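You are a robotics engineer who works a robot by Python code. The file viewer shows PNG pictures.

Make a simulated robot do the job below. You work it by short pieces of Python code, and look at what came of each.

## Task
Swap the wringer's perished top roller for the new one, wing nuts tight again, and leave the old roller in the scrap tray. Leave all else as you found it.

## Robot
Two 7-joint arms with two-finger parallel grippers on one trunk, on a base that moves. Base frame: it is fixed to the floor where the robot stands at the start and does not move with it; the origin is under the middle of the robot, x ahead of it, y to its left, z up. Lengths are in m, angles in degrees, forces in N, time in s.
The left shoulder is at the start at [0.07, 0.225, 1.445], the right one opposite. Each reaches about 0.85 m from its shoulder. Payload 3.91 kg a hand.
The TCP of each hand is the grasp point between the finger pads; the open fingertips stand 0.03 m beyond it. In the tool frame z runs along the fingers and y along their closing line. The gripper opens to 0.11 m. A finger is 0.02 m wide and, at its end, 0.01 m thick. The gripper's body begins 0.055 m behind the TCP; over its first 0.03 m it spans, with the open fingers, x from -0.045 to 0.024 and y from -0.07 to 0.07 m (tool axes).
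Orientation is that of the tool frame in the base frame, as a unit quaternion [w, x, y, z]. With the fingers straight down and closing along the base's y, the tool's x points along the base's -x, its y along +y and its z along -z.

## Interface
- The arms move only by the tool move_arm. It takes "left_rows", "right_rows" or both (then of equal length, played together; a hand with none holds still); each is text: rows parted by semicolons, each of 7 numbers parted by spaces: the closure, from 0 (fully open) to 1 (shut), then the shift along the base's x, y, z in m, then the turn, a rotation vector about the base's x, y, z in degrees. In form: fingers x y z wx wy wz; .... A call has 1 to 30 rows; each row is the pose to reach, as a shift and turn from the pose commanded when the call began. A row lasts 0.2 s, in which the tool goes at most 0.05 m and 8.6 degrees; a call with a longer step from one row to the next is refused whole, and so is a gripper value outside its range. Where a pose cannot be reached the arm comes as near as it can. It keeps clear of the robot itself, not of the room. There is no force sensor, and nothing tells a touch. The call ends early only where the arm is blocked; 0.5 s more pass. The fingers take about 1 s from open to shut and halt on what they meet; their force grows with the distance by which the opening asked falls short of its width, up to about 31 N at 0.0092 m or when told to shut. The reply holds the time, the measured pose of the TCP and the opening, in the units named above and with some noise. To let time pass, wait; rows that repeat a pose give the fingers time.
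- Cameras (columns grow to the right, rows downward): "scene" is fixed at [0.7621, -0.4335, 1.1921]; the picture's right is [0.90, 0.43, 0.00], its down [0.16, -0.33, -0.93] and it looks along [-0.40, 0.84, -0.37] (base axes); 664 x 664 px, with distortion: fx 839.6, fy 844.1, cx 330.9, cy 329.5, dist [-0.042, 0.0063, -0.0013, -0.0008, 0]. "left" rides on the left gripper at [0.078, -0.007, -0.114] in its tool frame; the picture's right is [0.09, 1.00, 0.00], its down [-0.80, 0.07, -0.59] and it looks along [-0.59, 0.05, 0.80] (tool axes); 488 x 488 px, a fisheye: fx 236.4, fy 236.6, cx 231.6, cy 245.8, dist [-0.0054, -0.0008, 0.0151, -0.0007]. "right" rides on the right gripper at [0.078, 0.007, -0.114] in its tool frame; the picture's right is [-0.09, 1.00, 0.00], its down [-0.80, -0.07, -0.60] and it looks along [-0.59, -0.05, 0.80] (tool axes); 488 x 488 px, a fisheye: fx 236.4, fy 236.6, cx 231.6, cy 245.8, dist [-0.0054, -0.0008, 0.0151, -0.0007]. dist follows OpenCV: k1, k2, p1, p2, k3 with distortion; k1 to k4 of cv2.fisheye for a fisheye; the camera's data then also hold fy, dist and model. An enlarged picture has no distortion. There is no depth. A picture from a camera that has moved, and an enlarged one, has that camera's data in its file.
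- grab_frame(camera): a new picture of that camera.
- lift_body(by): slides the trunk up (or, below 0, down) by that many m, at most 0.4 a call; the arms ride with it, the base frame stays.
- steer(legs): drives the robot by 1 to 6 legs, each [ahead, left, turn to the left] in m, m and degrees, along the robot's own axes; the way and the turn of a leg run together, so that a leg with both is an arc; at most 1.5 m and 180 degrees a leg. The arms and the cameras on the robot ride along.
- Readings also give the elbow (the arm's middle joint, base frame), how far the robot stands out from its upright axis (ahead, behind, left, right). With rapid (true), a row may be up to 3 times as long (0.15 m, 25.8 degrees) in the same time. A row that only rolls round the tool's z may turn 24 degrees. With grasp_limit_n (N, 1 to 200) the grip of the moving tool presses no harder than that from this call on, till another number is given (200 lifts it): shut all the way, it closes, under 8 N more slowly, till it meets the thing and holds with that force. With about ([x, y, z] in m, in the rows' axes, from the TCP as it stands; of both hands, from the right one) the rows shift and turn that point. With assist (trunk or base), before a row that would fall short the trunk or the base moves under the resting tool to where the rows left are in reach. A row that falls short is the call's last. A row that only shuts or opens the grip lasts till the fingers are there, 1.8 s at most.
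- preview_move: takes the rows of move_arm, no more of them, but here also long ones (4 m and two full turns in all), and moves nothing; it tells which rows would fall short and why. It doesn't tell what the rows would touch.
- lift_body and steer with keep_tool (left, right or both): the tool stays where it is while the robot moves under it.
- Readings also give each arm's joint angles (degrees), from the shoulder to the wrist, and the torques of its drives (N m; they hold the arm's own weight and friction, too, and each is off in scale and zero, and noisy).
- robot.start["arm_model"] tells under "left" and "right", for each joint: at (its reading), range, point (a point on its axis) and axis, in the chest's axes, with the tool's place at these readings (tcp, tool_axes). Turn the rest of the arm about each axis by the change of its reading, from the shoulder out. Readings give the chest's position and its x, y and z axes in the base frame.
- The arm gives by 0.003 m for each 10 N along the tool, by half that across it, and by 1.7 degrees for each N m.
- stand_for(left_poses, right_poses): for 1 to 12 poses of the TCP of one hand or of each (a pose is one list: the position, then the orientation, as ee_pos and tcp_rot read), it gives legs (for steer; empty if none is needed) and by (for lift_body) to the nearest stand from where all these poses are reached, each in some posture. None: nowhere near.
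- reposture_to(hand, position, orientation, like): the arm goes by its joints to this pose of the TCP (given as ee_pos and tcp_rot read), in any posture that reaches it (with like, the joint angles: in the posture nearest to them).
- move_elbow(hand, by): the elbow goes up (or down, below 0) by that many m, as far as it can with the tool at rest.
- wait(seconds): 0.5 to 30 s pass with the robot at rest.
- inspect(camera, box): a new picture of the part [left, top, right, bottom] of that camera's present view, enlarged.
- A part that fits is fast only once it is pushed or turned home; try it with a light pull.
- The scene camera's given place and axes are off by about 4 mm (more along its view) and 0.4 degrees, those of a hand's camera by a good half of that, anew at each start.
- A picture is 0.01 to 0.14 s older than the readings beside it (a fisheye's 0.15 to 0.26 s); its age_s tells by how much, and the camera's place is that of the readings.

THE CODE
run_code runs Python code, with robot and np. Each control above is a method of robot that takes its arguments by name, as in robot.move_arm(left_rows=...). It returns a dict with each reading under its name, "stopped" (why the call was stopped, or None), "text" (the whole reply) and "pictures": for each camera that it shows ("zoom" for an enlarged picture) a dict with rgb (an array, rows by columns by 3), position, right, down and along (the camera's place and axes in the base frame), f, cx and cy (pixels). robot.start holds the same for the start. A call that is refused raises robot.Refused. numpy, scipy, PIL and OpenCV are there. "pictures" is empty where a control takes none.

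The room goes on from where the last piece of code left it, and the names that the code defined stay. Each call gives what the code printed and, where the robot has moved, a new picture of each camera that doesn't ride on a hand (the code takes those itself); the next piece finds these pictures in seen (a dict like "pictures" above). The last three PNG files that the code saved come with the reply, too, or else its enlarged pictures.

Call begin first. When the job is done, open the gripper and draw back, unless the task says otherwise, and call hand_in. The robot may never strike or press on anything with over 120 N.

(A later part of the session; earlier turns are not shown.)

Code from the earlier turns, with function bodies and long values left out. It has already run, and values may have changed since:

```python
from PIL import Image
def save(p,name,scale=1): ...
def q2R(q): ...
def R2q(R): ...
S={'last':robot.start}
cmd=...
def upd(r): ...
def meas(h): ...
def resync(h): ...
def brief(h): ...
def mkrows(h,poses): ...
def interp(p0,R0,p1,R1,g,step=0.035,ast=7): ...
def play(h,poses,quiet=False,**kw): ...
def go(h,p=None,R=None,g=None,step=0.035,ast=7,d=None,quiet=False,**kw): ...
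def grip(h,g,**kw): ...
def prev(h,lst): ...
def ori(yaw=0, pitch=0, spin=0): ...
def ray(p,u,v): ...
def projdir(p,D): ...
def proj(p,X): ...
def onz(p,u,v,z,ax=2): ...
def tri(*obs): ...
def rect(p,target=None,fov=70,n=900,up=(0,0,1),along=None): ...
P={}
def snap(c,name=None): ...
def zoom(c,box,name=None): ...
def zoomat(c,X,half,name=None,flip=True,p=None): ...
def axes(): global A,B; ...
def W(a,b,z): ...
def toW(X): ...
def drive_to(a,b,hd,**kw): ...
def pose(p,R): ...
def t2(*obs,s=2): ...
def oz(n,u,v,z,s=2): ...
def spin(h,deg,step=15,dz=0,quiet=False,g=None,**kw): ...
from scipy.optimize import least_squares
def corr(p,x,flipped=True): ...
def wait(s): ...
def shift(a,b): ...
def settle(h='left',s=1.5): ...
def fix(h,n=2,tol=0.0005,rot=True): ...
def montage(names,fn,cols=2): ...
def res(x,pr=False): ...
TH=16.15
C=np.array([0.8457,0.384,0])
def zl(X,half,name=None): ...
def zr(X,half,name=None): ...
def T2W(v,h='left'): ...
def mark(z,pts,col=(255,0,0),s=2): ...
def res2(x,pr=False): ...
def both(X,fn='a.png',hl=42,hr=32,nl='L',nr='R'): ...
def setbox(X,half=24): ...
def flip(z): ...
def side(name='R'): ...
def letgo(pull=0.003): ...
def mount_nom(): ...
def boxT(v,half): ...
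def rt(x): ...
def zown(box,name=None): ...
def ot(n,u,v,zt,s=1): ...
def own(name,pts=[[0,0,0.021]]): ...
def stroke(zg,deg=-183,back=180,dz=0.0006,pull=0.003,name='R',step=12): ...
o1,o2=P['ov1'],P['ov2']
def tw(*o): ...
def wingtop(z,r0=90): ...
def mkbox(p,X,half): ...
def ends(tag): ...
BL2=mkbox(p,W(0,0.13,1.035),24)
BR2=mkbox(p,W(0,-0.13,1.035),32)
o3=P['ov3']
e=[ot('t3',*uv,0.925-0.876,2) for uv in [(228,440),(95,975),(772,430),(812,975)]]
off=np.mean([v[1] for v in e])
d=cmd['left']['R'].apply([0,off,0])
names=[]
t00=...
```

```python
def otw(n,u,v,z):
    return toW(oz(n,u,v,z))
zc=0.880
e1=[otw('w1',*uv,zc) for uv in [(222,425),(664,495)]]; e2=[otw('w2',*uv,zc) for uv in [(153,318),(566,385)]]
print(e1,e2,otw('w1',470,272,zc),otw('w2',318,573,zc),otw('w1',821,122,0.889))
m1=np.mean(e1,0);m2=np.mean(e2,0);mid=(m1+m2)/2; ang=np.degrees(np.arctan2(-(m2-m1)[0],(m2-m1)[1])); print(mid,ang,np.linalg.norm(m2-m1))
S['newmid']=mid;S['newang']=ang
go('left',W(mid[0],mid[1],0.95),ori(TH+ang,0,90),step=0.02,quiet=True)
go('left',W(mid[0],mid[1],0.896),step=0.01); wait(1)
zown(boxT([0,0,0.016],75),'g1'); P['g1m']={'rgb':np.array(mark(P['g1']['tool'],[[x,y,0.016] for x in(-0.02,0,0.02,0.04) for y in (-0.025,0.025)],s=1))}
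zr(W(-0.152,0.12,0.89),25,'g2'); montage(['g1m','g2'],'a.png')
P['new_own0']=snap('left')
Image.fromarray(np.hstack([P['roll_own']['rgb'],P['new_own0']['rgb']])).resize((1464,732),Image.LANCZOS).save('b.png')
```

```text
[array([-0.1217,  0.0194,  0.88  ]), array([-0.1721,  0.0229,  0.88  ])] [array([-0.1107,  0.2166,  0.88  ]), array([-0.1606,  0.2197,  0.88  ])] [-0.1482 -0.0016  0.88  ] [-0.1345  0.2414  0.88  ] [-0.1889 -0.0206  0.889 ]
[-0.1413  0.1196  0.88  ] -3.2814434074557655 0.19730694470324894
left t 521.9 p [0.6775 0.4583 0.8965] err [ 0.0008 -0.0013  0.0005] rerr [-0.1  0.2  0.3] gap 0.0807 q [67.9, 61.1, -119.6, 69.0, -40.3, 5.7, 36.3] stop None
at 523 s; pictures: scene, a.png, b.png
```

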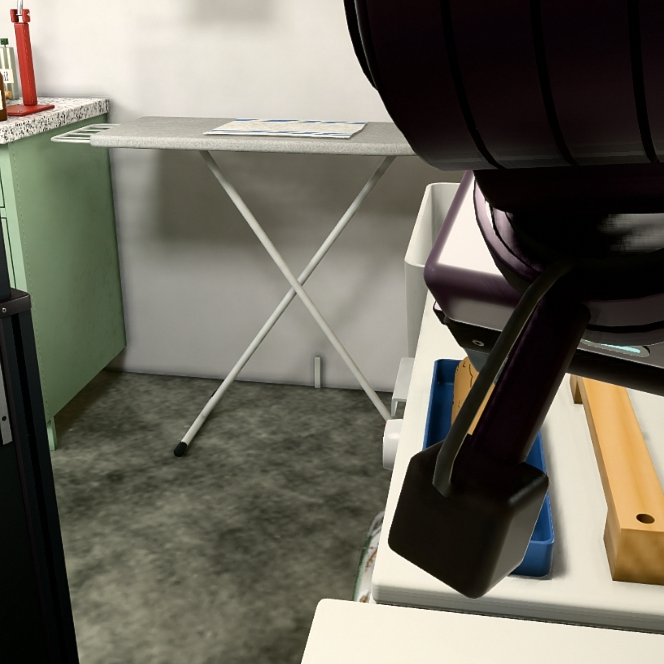

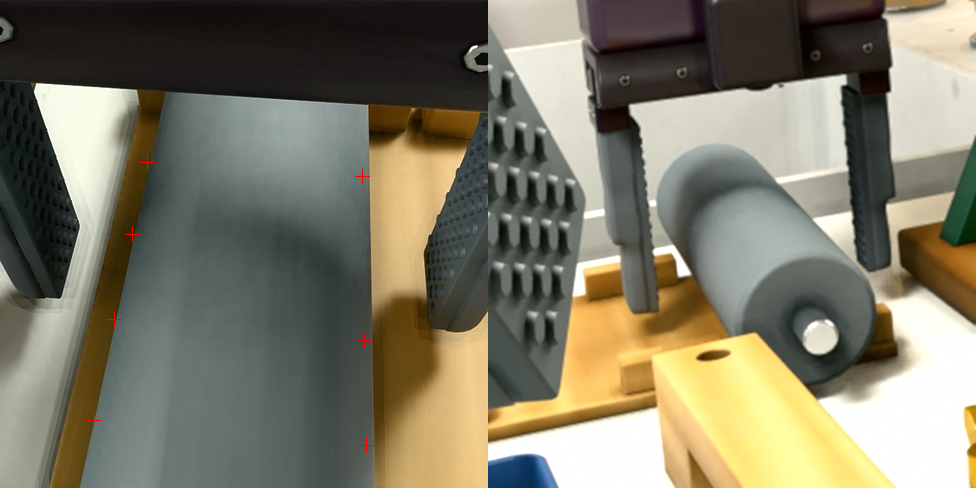

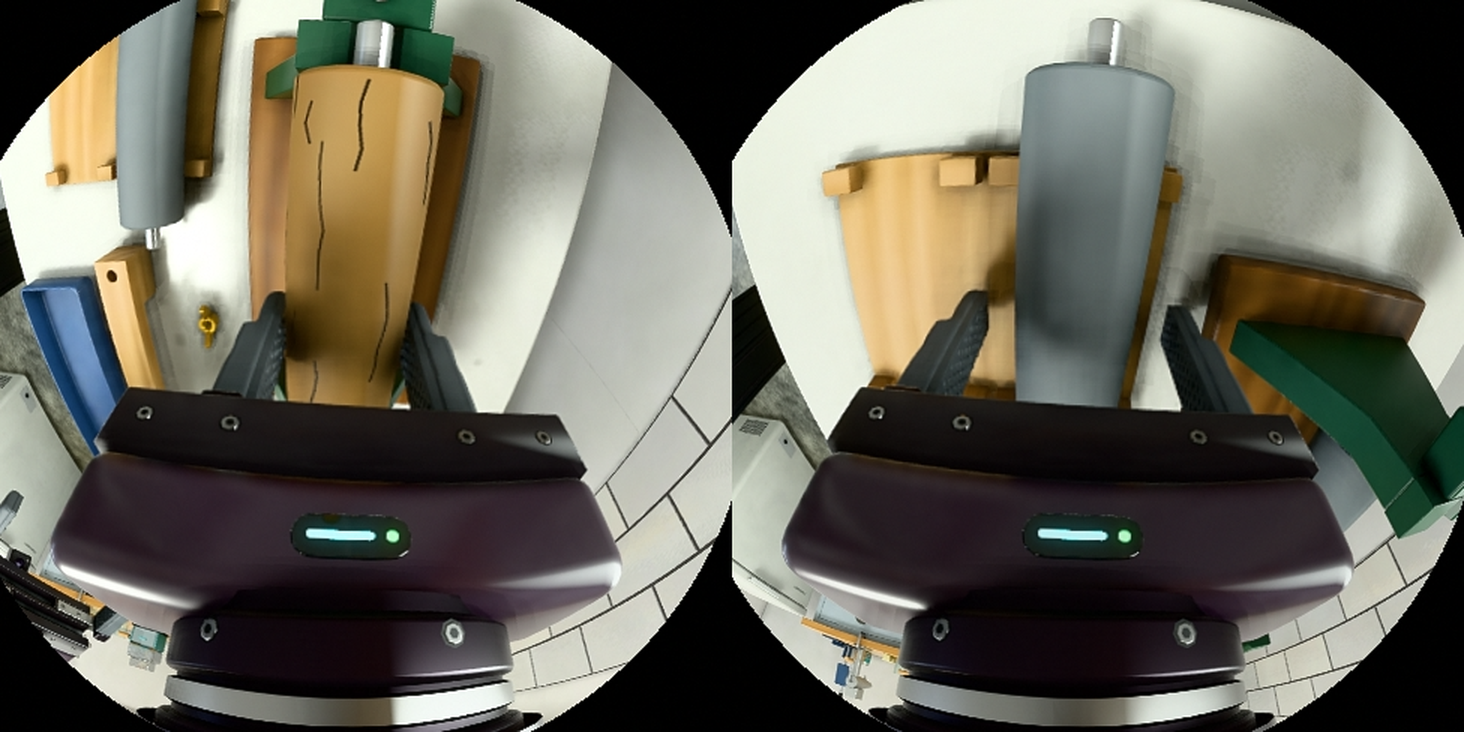

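```python
go('left',d=cmd['left']['R'].apply([0.0008,-0.0009,0]),quiet=True)
grip('left',1.0); wait(0.5)
go('left',d=[0,0,0.03],step=0.006,quiet=True)
go('left',W(-0.15,0.10,1.085),step=0.02,quiet=True)
go('left',W(-0.0012,0,1.085),ori(TH,0,90),step=0.02,quiet=True)
go('right',W(-0.2,-0.17,1.07),ori(TH+35,57))
go('left',W(-0.0012,0,1.03),step=0.01); wait(1)
P['new_own1']=snap('left')
Image.fromarray(np.hstack([P['roll_own']['rgb'][:300,100:400],P['new_own1']['rgb'][:300,100:400]])).resize((1500,750),Image.LANCZOS).save('b.png')
montage(ends('g3'),'a.png')
```

```text
left t 524.7 p [0.6763 0.4592 0.8968] err [ 0.0006 -0.001   0.0008] rerr [-0.   0.2  0.3] gap 0.0494 q [67.8, 61.4, -119.5, 69.3, -40.1, 5.5, 36.2] stop None
right t 534.8 p [0.701  0.1666 1.0706] err [0.0001 0.0015 0.0006] rerr [0.2 0.1 0.2] gap 0.1102 q [27.8, 7.8, -59.1, 85.4, -22.2, -29.9, 32.4] stop None
left t 536.5 p [0.8453 0.3842 1.0306] err [0.0008 0.0005 0.0006] rerr [-0.2  0.3  0.3] gap 0.0494 q [81.7, 37.9, -112.9, 40.0, -66.1, 16.6, 33.1] stop None
at 537 s; pictures: scene, b.png, a.png
```

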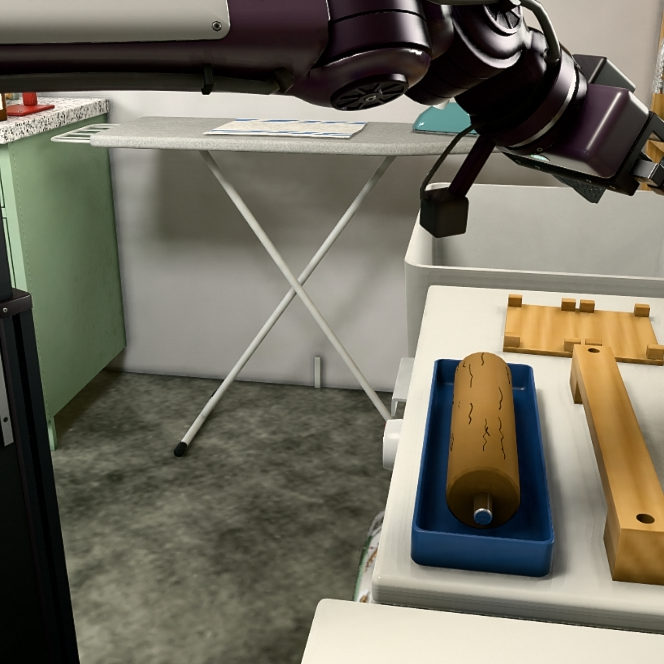

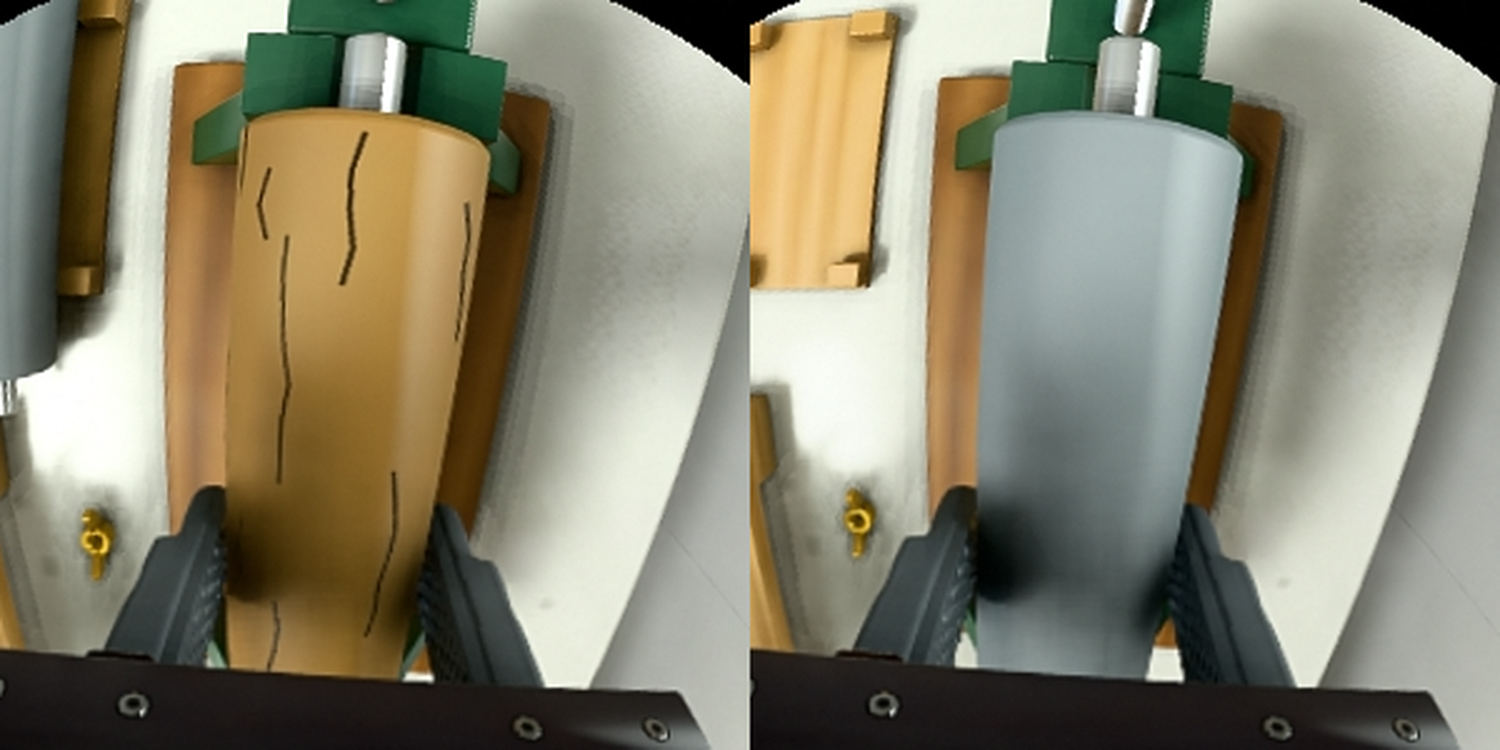

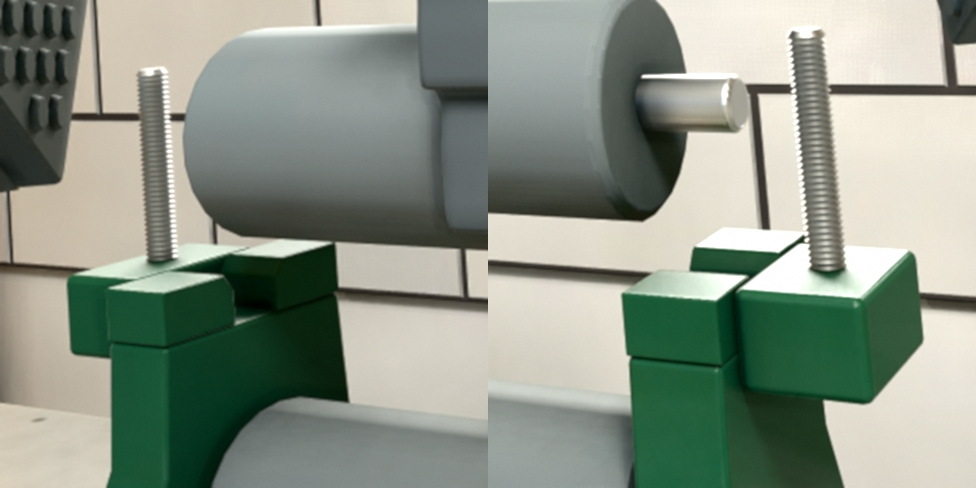

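```python
go('left',W(-0.0012,0.0005,1.006),ori(TH+0.25,0,90),step=0.005); wait(1.2)
names=ends('g4'); P['new_own2']=snap('left')
Image.fromarray(np.hstack([P['roll_own']['rgb'][:120,190:310],P['new_own2']['rgb'][:120,190:310]])).resize((1200,600),Image.LANCZOS).save('b.png')
montage(['f2L','f2R']+names,'a.png')
```

```text
left t 539.4 p [0.8452 0.3838 1.0064] err [ 0.0008 -0.0003  0.0004] rerr [-0.2  0.3  0. ] gap 0.0494 q [79.1, 35.2, -115.5, 35.9, -62.7, 19.4, 33.6] stop None
at 541 s; pictures: scene, b.png, a.png
```

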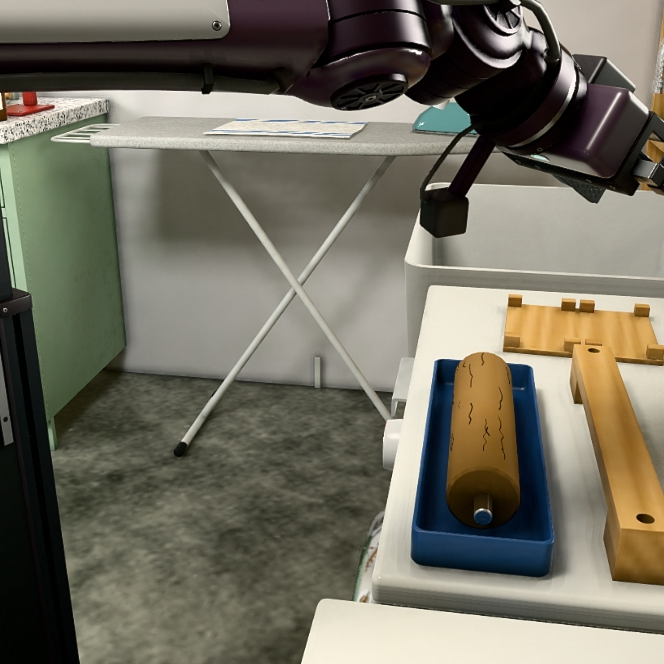

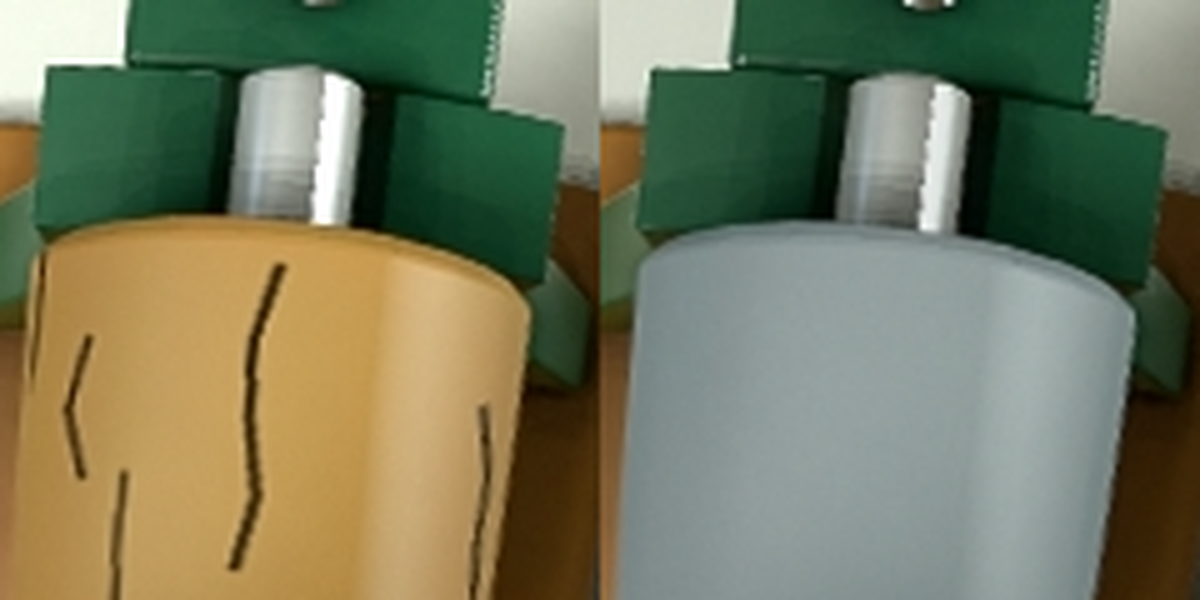

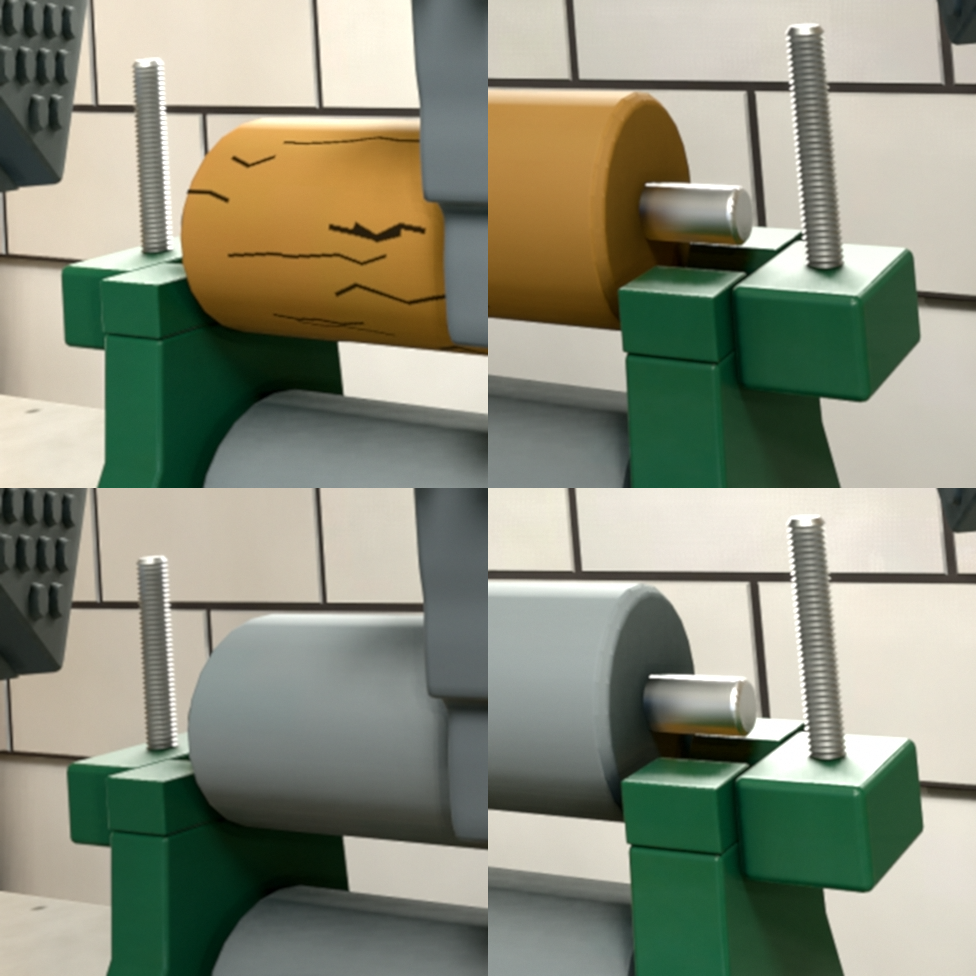

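```python
for z in [0.998,0.993,0.991,0.9895]:
    go('left',W(-0.0012,0.0005,z),step=0.002,quiet=True); wait(0.8); print(z,S['last']['left_ee_pos'],S['last']['left_joint torques'])
names=ends('g5')
grip('left',0.5,quiet=True); grip('left',0.3,quiet=True); wait(0.5); names+=ends('g6')
montage(['f0L','f0R']+names,'a.png')
go('left',W(0,0,1.09),step=0.015,quiet=True)
go('left',W(0,0.06,1.09),ori(TH,0,90),step=0.03,quiet=True); wait(1)
zl(W(0,0.115,0.98),60,'v3')
go('left',W(0,-0.09,1.09),step=0.03,quiet=True); wait(1)
zl(W(0,-0.115,0.98),60,'v4')
montage(['v2','v3','v1','v4'],'b.png')
```

```text
0.998 [0.8442, 0.3832, 0.9986] [20.58, 2.14, 4.79, -2.95, -0.07, -0.03, -0.04]
0.993 [0.845, 0.383, 0.9937] [19.87, 2.13, 4.79, -2.44, -0.33, 0.13, 0.0]
0.991 [0.845, 0.3843, 0.9913] [20.05, 2.18, 4.38, -3.03, -0.39, 0.01, -0.07]
0.9895 [0.8443, 0.3842, 0.9912] [19.27, 1.6, 4.6, -2.31, -0.09, 0.21, -0.11]
at 557 s; pictures: scene, a.png, b.png
```

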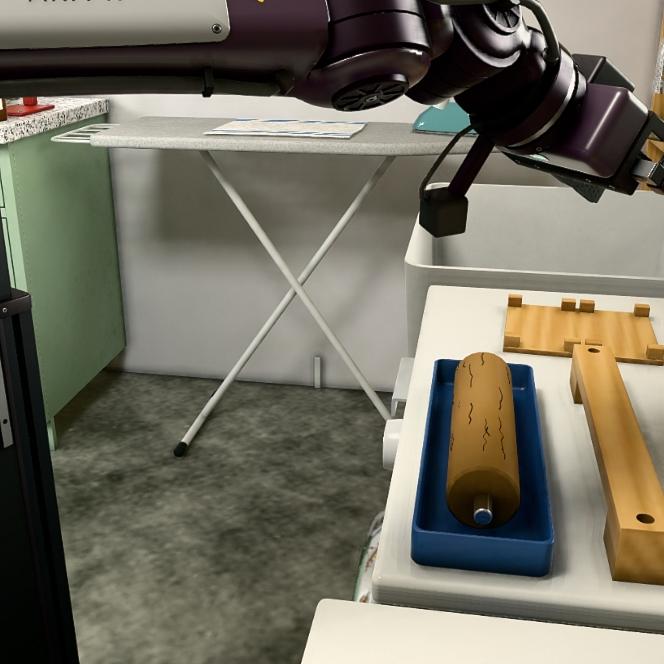

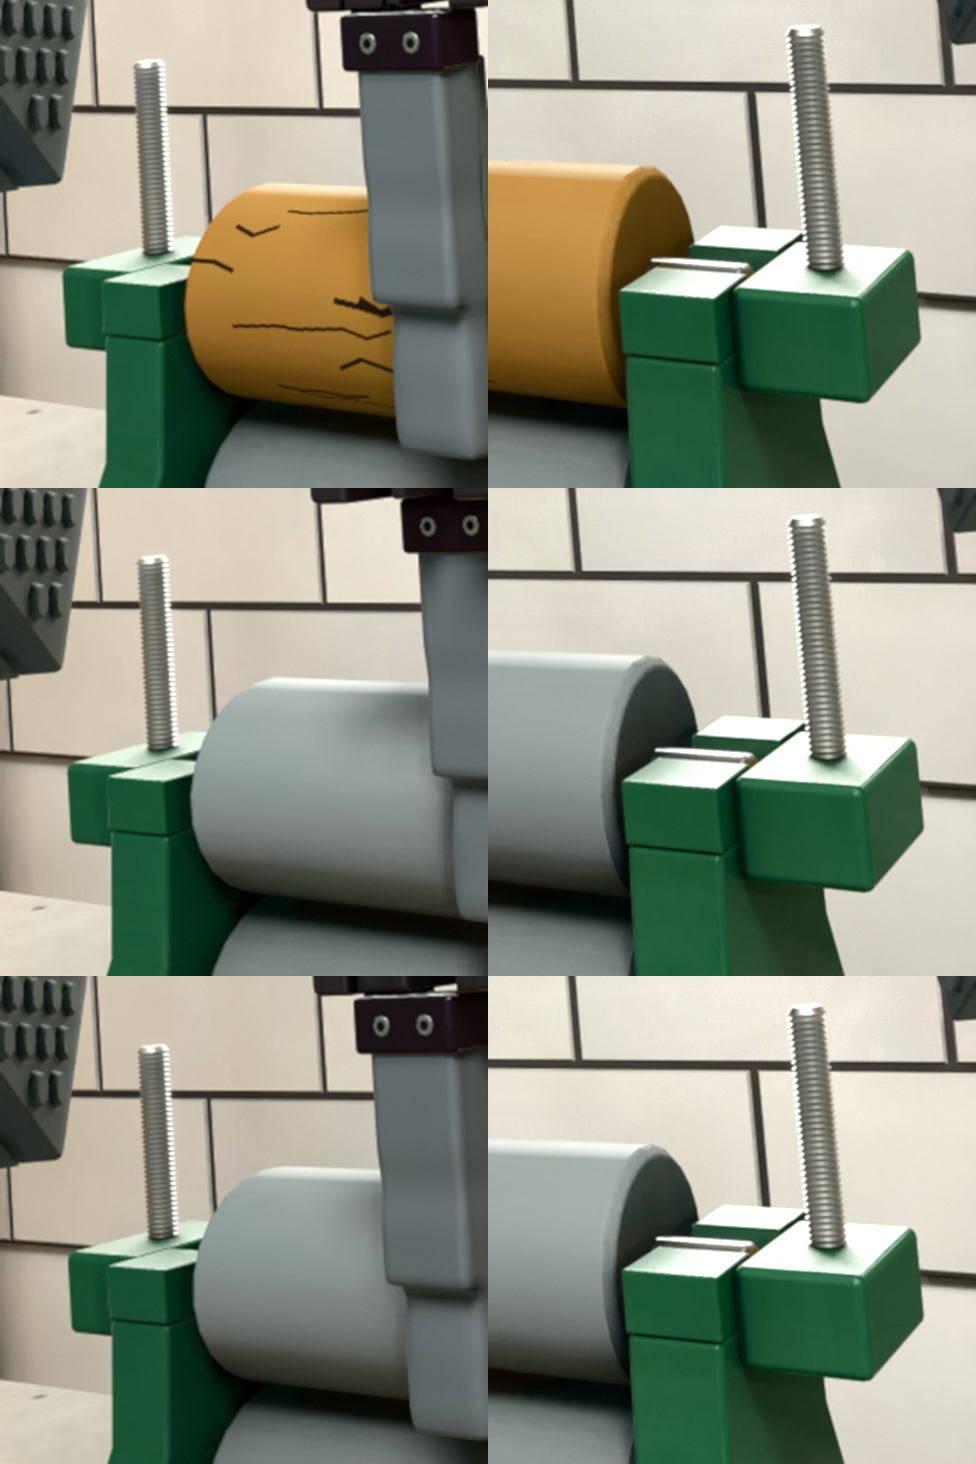

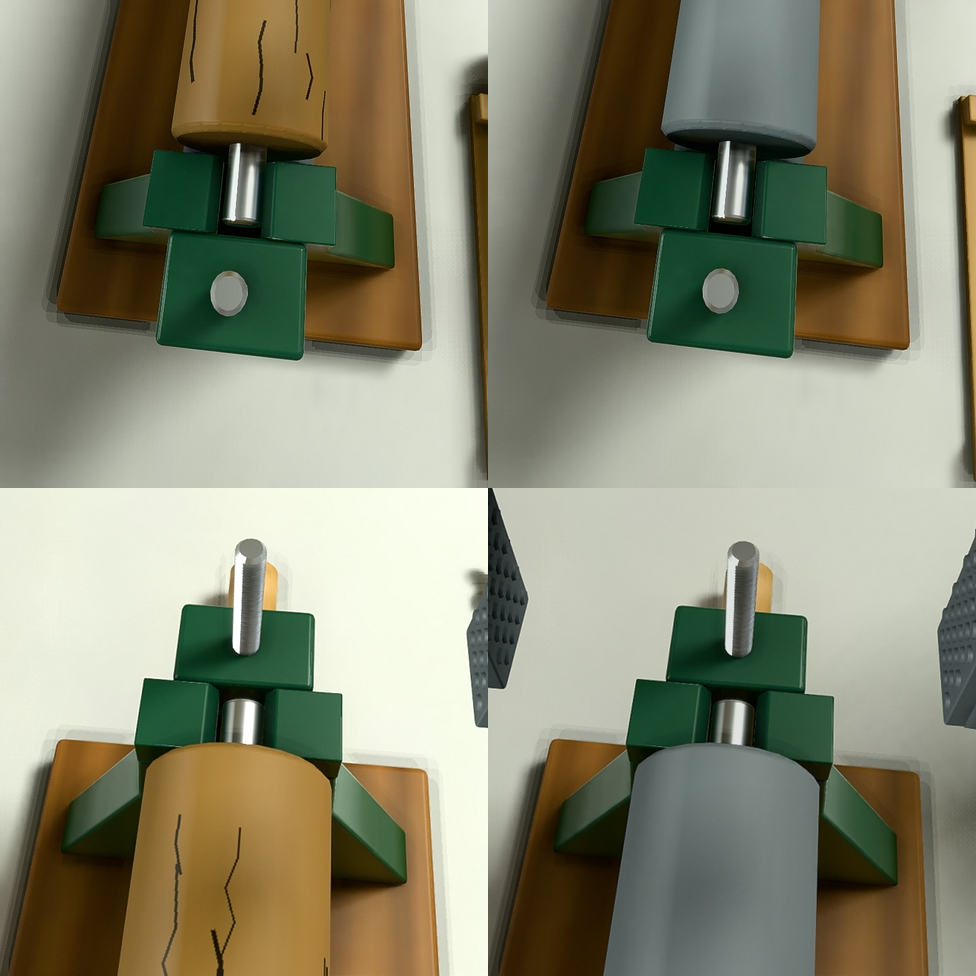

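```python
go('right',*S['rview_park'])
pB,RB=S['parkB']
go('left',W(-0.19,-0.158,1.07),RB,g=0.5,step=0.03,quiet=True)
go('left',W(-0.19,-0.158,0.92),step=0.02,quiet=True)
go('left',W(-0.19,-0.158,0.902),step=0.003); wait(1.2)
zown(boxT([0,0,0.022],75),'g1'); P['g1m']={'rgb':np.array(mark(P['g1']['tool'],[[x,y,0.0135] for x in(-0.02,0,0.02,0.04) for y in (-0.017,0.017)],s=1))}
S['box']=S['box_park']; side('g2')
montage(['g1m','g2'],'a.png')
```

```text
right t 559.4 p [ 0.7624 -0.1187  1.0592] err [ 0.0001  0.0003 -0.0008] rerr [ 0.1  0.  -0.2] gap 0.1102 q [52.5, 25.8, -52.2, 57.2, -69.2, 5.0, 17.7] stop None
left t 565.5 p [0.7083 0.1804 0.9028] err [0.0012 0.001  0.0008] rerr [-0.2  0.5  0.3] gap 0.0553 q [68.7, 31.9, -111.8, 70.6, -53.0, -6.4, 66.2] stop None
at 567 s; pictures: scene, a.png
```

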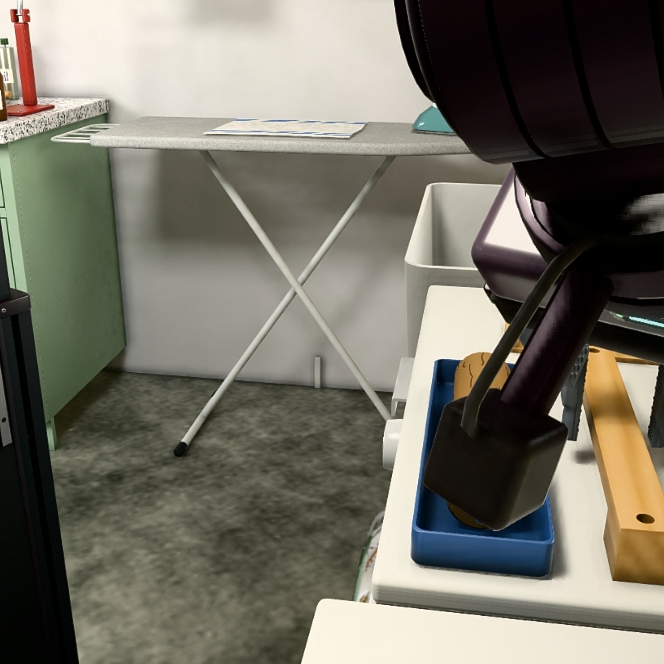

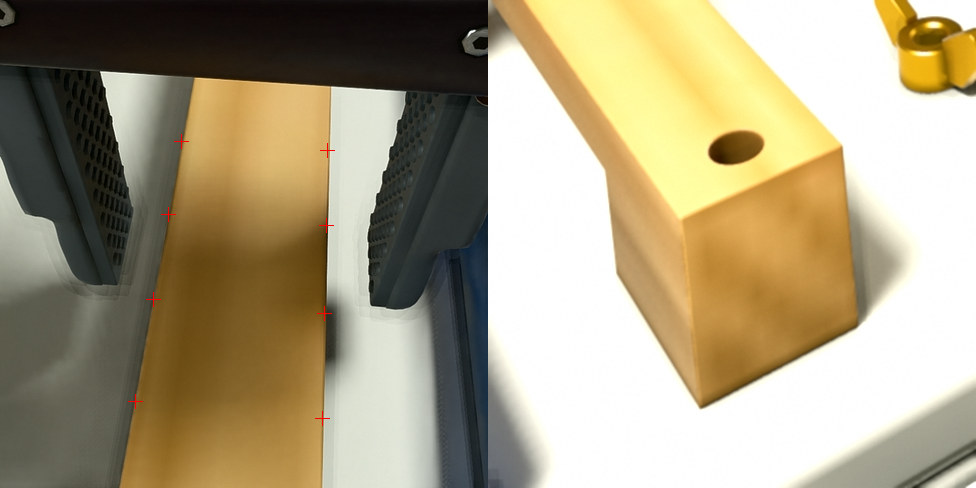

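```python
grip('left',1.0); wait(0.5)
go('left',d=[0,0,0.03],step=0.006,quiet=True)
go('left',W(-0.19,-0.158,1.03),step=0.02,quiet=True)
go('left',W(-0.10,-0.05,1.10),step=0.02,quiet=True)
pU,RU=S['barup']
go('left',pU+[0,0,0.012],RU,step=0.015,quiet=True)
go('right',*S['rview_bar'])
go('left',pU,step=0.004); wait(1.5)
BL,BR=BL2,BR2
montage(['e4L','e4R']+ends('h1'),'a.png')
P['bar_own3']=snap('left')
Image.fromarray(np.hstack([P['bar_own1']['rgb'][:300,100:400],P['bar_own3']['rgb'][:300,100:400]])).resize((1500,750),Image.LANCZOS).save('b.png')
```

```text
left t 567.7 p [0.7083 0.1807 0.9031] err [0.0012 0.0013 0.0011] rerr [0.1 0.2 0.4] gap 0.0334 q [68.7, 31.9, -111.8, 70.8, -53.0, -6.9, 66.4] stop None
right t 579.3 p [0.7008 0.1689 1.0697] err [-0.0001  0.0038 -0.0003] rerr [-0.2 -0.1  0.2] gap 0.1102 q [27.7, 7.4, -58.7, 85.4, -22.3, -30.6, 32.0] stop None
left t 581.1 p [0.8462 0.3833 1.0882] err [ 0.0013 -0.0005  0.0012] rerr [-0.   0.2  0.3] gap 0.0334 q [90.0, 42.0, -113.3, 47.7, -72.2, 15.4, 34.3] stop None
at 583 s; pictures: scene, a.png, b.png
```

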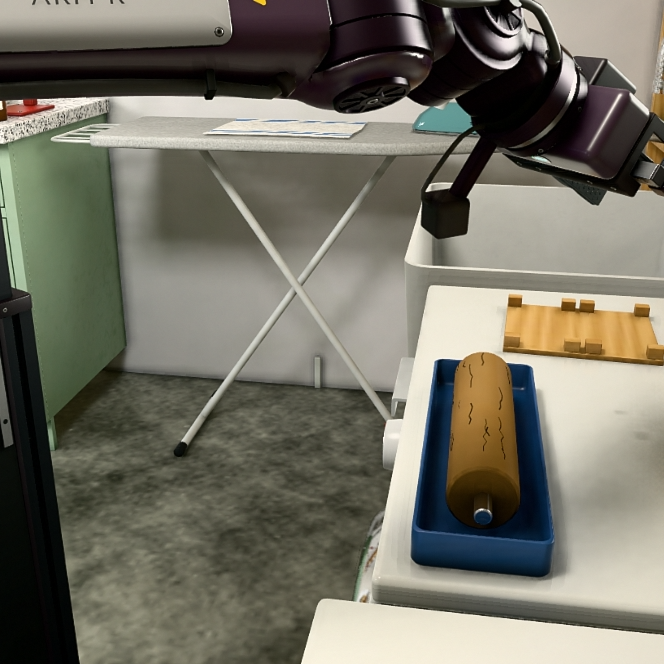

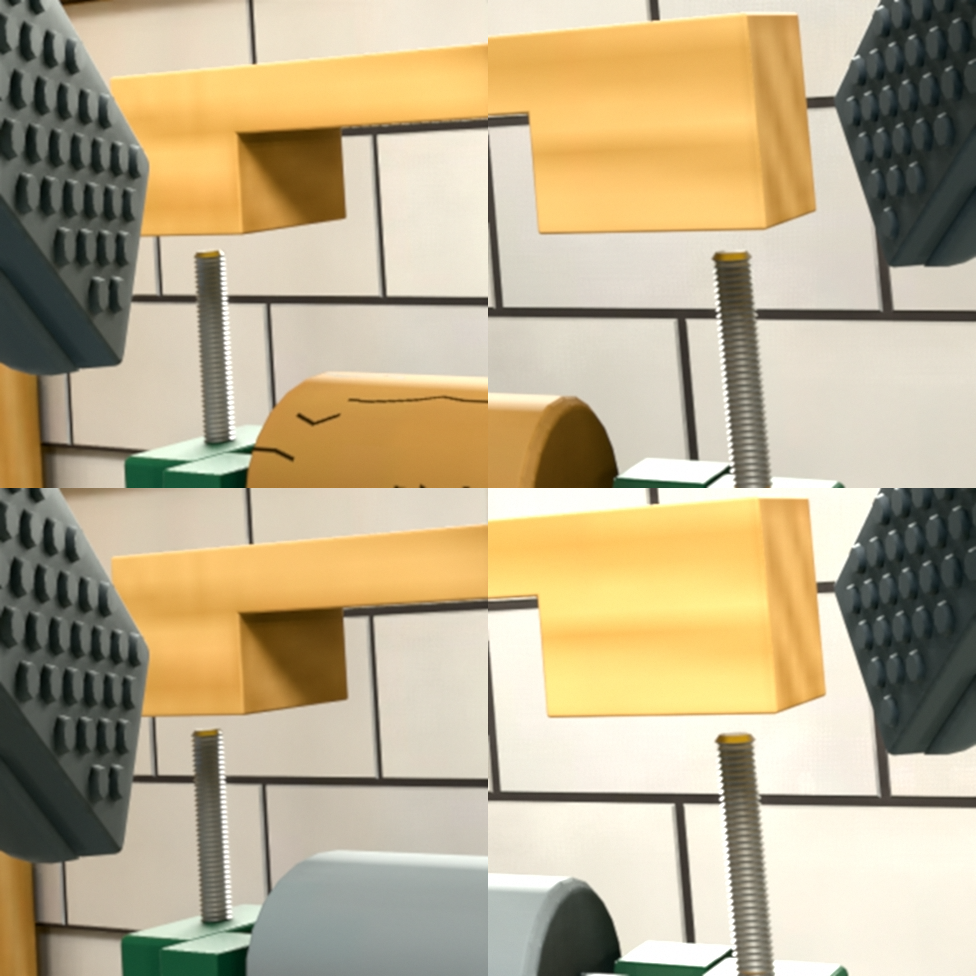

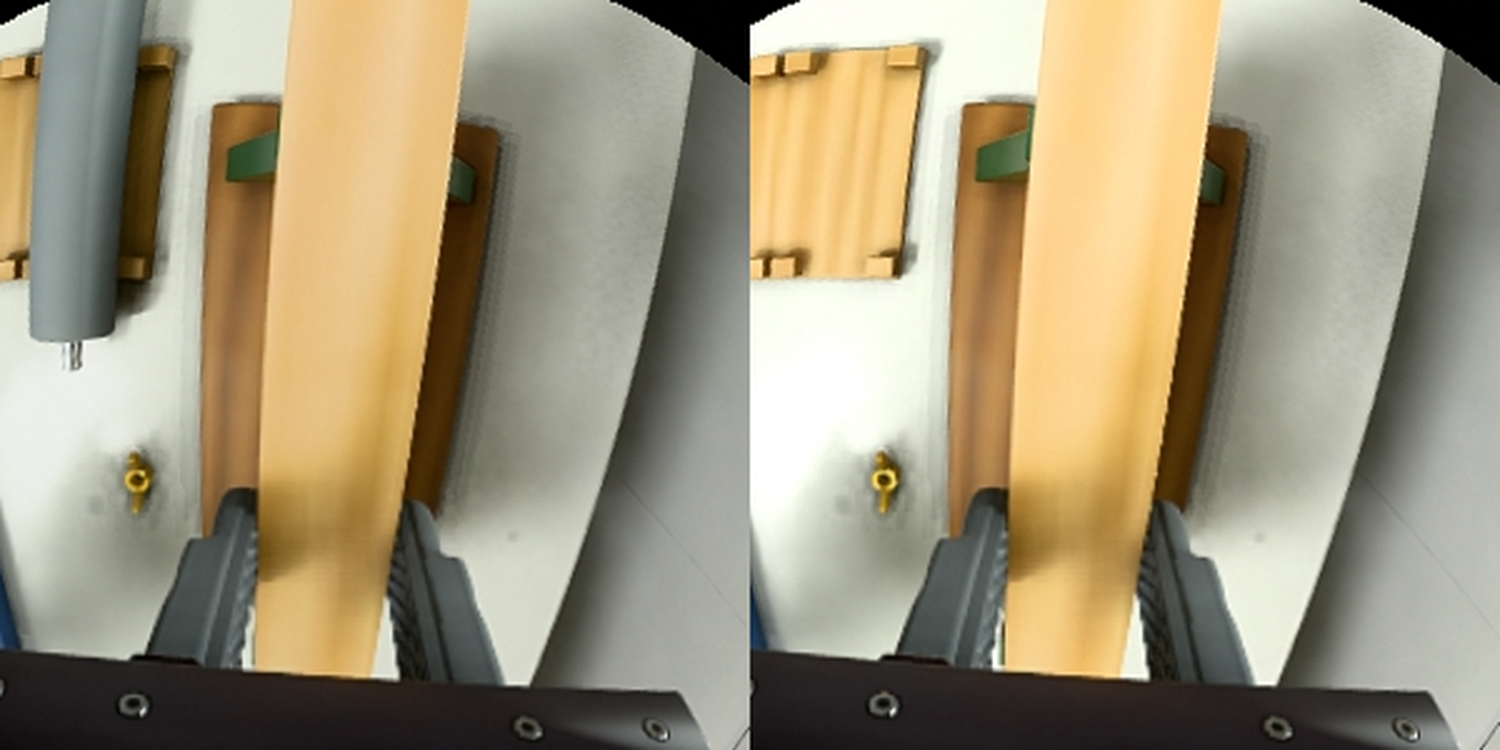

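```python
def holeoff(name,sb,stud,corners):
    z=P[name]; st=W(0,sb,1.028)
    off=np.array(stud)-proj(z,st)
    vd=st-z['position']; vd[2]=0; vd/=np.linalg.norm(vd); rt=np.cross(vd,[0,0,1])
    def f(x): return np.concatenate([proj(z,W(a,b,x[1])+x[0]*rt)+off-np.array(uv) for (a,b),uv in corners])
    s=least_squares(f,[0,1.033]); print(name,'right dir',toW(C+rt)[:2],'offset mm %.2f'%(s.x[0]*1000),'z %.4f'%s.x[1],np.round(s.fun,1)); return s.x[0]
holeoff('e4L',0.137,(208,252),[((-0.017,0.104),(242,234)),((0.017,0.104),(346,217))])
holeoff('h1L',0.137,(206,243),[((-0.017,0.104),(245,226)),((0.017,0.104),(347,210))])
holeoff('e4R',-0.137,(244,253),[((-0.017,-0.104),(51,233)),((-0.017,-0.15),(278,229)),((0.017,-0.15),(328,210))])
holeoff('h1R',-0.137,(247,246),[((-0.017,-0.104),(60,229)),((-0.017,-0.15),(289,225)),((0.017,-0.15),(337,206))])
```

```text
e4L right dir [ 0.768  -0.6404] offset mm -0.22 z 1.0344 [-0.4 -0.4  0.4  0.4]
h1L right dir [ 0.7674 -0.6411] offset mm 0.57 z 1.0341 [-1.5  0.1  1.6 -0.1]
e4R right dir [ 0.3162 -0.9487] offset mm -0.43 z 1.0344 [-1.1 -0.4  0.5  0.4  0.6 -0. ]
h1R right dir [ 0.3109 -0.9504] offset mm 0.75 z 1.0337 [-2.2 -1.   0.6  0.8  1.5  0.1]
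at 583 s; pictures: none, as the robot has not moved
```

```python
go('left',R=ori(TH+0.12,0,90),d=0.0008*B,quiet=True); wait(1)
names=[]
q=cmd['left']['p'].copy(); print(q)
for i,z in enumerate([1.083,1.079,1.074]):
    q[2]=z; go('left',q,step=0.0015,quiet=True); wait(0.8); names+=ends('i%d'%i); print(z,S['last']['left_ee_pos'],S['last']['left_joint torques'])
montage(names,'a.png')
```

```text
[0.8447 0.3845 1.087 ]
1.083 [0.844, 0.3838, 1.0832] [18.04, -0.22, 6.19, -1.62, -0.06, -0.04, -0.05]
1.079 [0.8446, 0.3843, 1.0806] [18.19, -0.06, 6.07, -1.67, -0.04, 0.01, -0.04]
1.074 [0.8452, 0.3837, 1.074] [18.19, 0.1, 6.09, -1.54, -0.14, 0.01, -0.01]
at 589 s; pictures: scene, a.png
```

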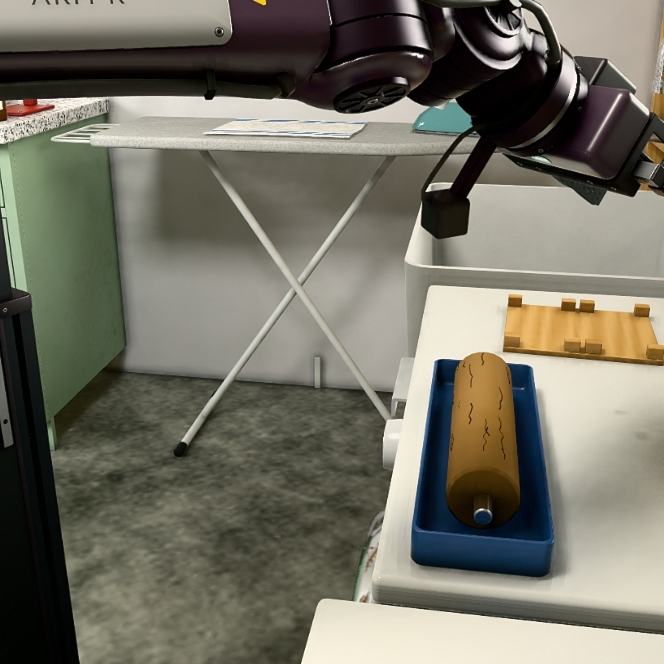

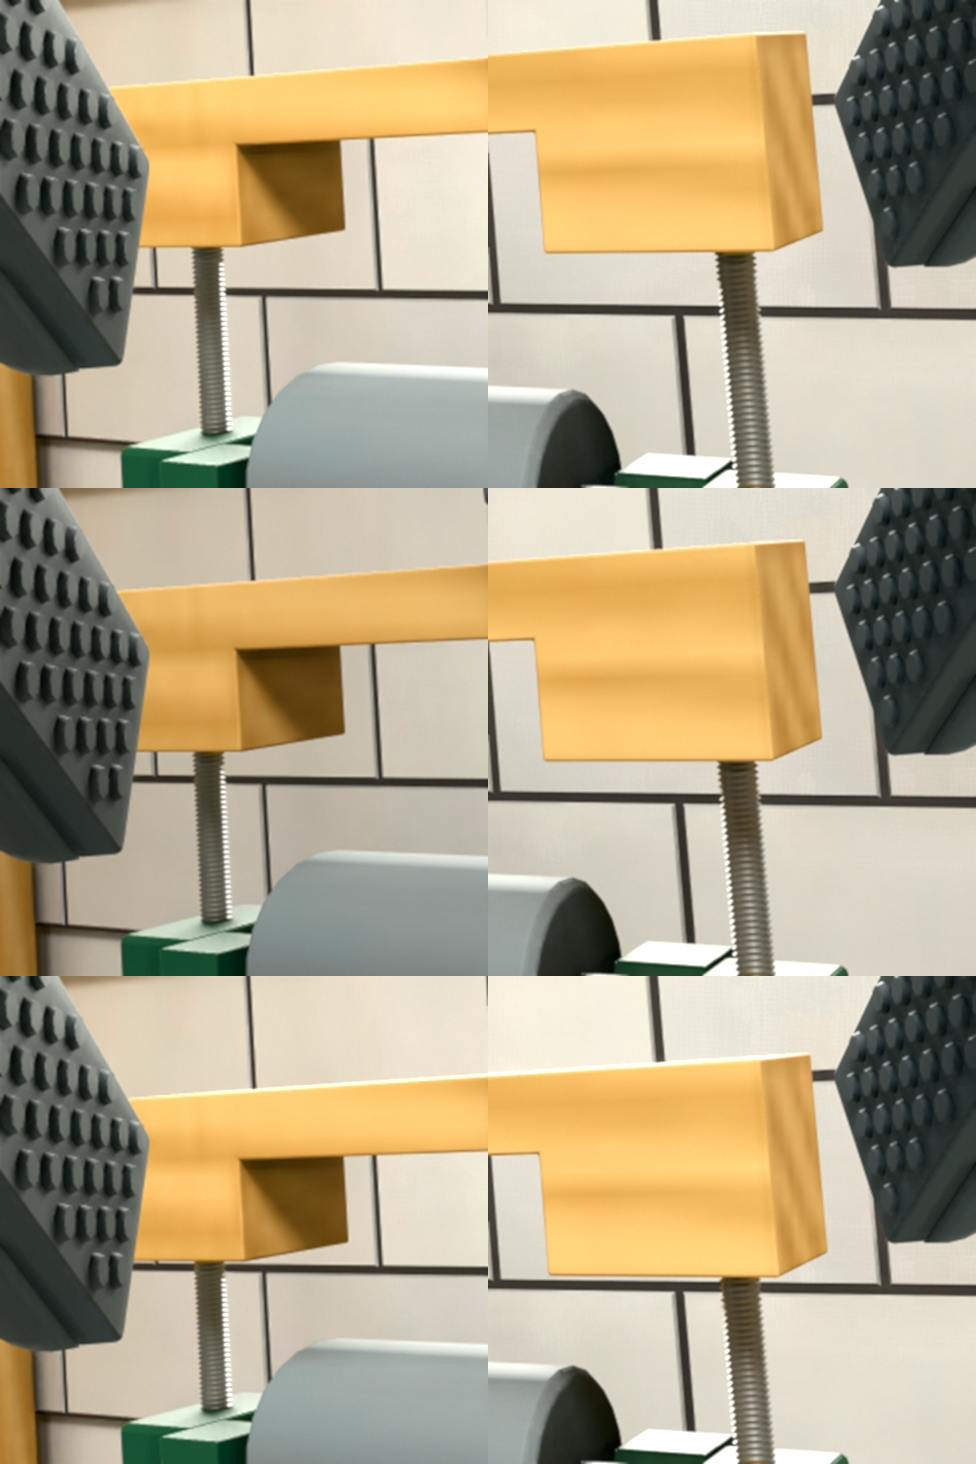

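```python
for i,z in enumerate([1.06,1.045,1.036,1.0335,1.032]):
    q[2]=z; go('left',q,step=0.003,quiet=True); wait(0.6); tq=S['last']['left_joint torques']; print(z,S['last']['left_ee_pos'],tq)
    if tq[0]<15.5: break
names=ends('j0')
if z<1.035:
    grip('left',0.62,quiet=True); grip('left',0.45,quiet=True); go('left',W(0,0,1.09),step=0.015,quiet=True); wait(0.5)
names+=ends('j1')
montage(names,'a.png')
```

```text
1.06 [0.845, 0.383, 1.0596] [18.23, 1.4, 6.05, -1.46, -0.12, 0.01, 0.03]
1.045 [0.8451, 0.3843, 1.045] [18.35, 1.38, 5.3, -1.62, -0.13, -0.1, 0.02]
1.036 [0.8453, 0.3846, 1.0367] [18.38, 1.23, 5.55, -2.0, -0.08, 0.0, -0.06]
1.0335 [0.8448, 0.3836, 1.0349] [17.84, 0.57, 4.81, -2.31, 0.01, 0.06, -0.04]
1.032 [0.8448, 0.3836, 1.0349] [16.29, 0.89, 4.74, -1.36, 0.12, 0.1, 0.01]
at 601 s; pictures: scene, a.png
```

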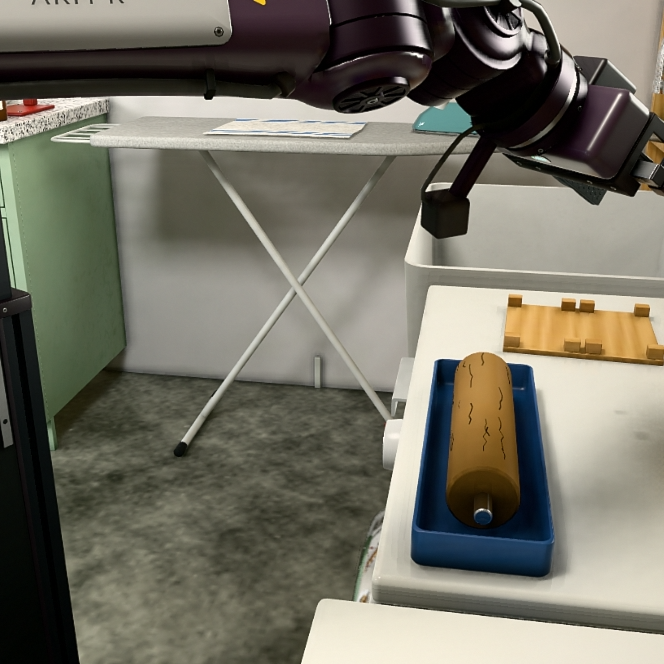

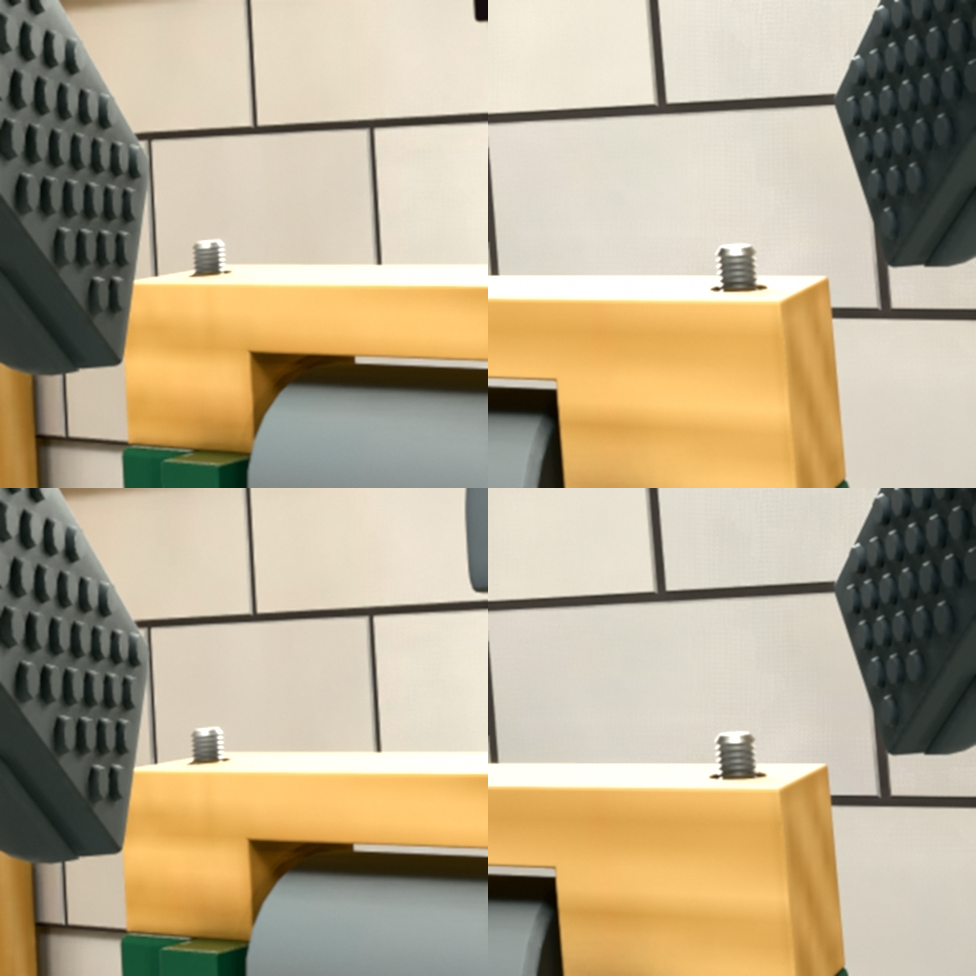

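```python
go('right',W(-0.2,-0.42,1.05),ori(TH+45,45))
go('left',W(-0.12,-0.15,1.08),ori(TH,0,84),g=0.68,step=0.03,quiet=True)
go('left',W(-0.12,-0.24,1.0),step=0.03,quiet=True)
go('left',W(-0.12,-0.24,0.91),step=0.02,quiet=True); wait(1); own('m0',[[0,0,0.049]])
go('left',W(-0.12,-0.24,0.883),step=0.005); wait(1.2); own('m1',[[0,0,0.022]])
setbox(W(-0.12,-0.24,0.862),22); side('m2')
montage(['m0m','m1m','m2'],'a.png',3)
```

```text
right t 603.3 p [ 0.7712 -0.074   1.0512] err [0.0008 0.0011 0.0012] rerr [-0.1 -0.1 -0.1] gap 0.1102 q [43.4, 24.3, -47.1, 69.6, -57.6, -9.7, 31.9] stop None
left t 612.4 p [0.798  0.1187 0.8819] err [ 0.0008 -0.0014 -0.0011] rerr [ 0.1  0.3 -0.1] gap 0.0354 q [63.2, -1.6, -121.6, 14.3, -54.5, 19.5, 61.5] stop None
at 614 s; pictures: scene, a.png
```

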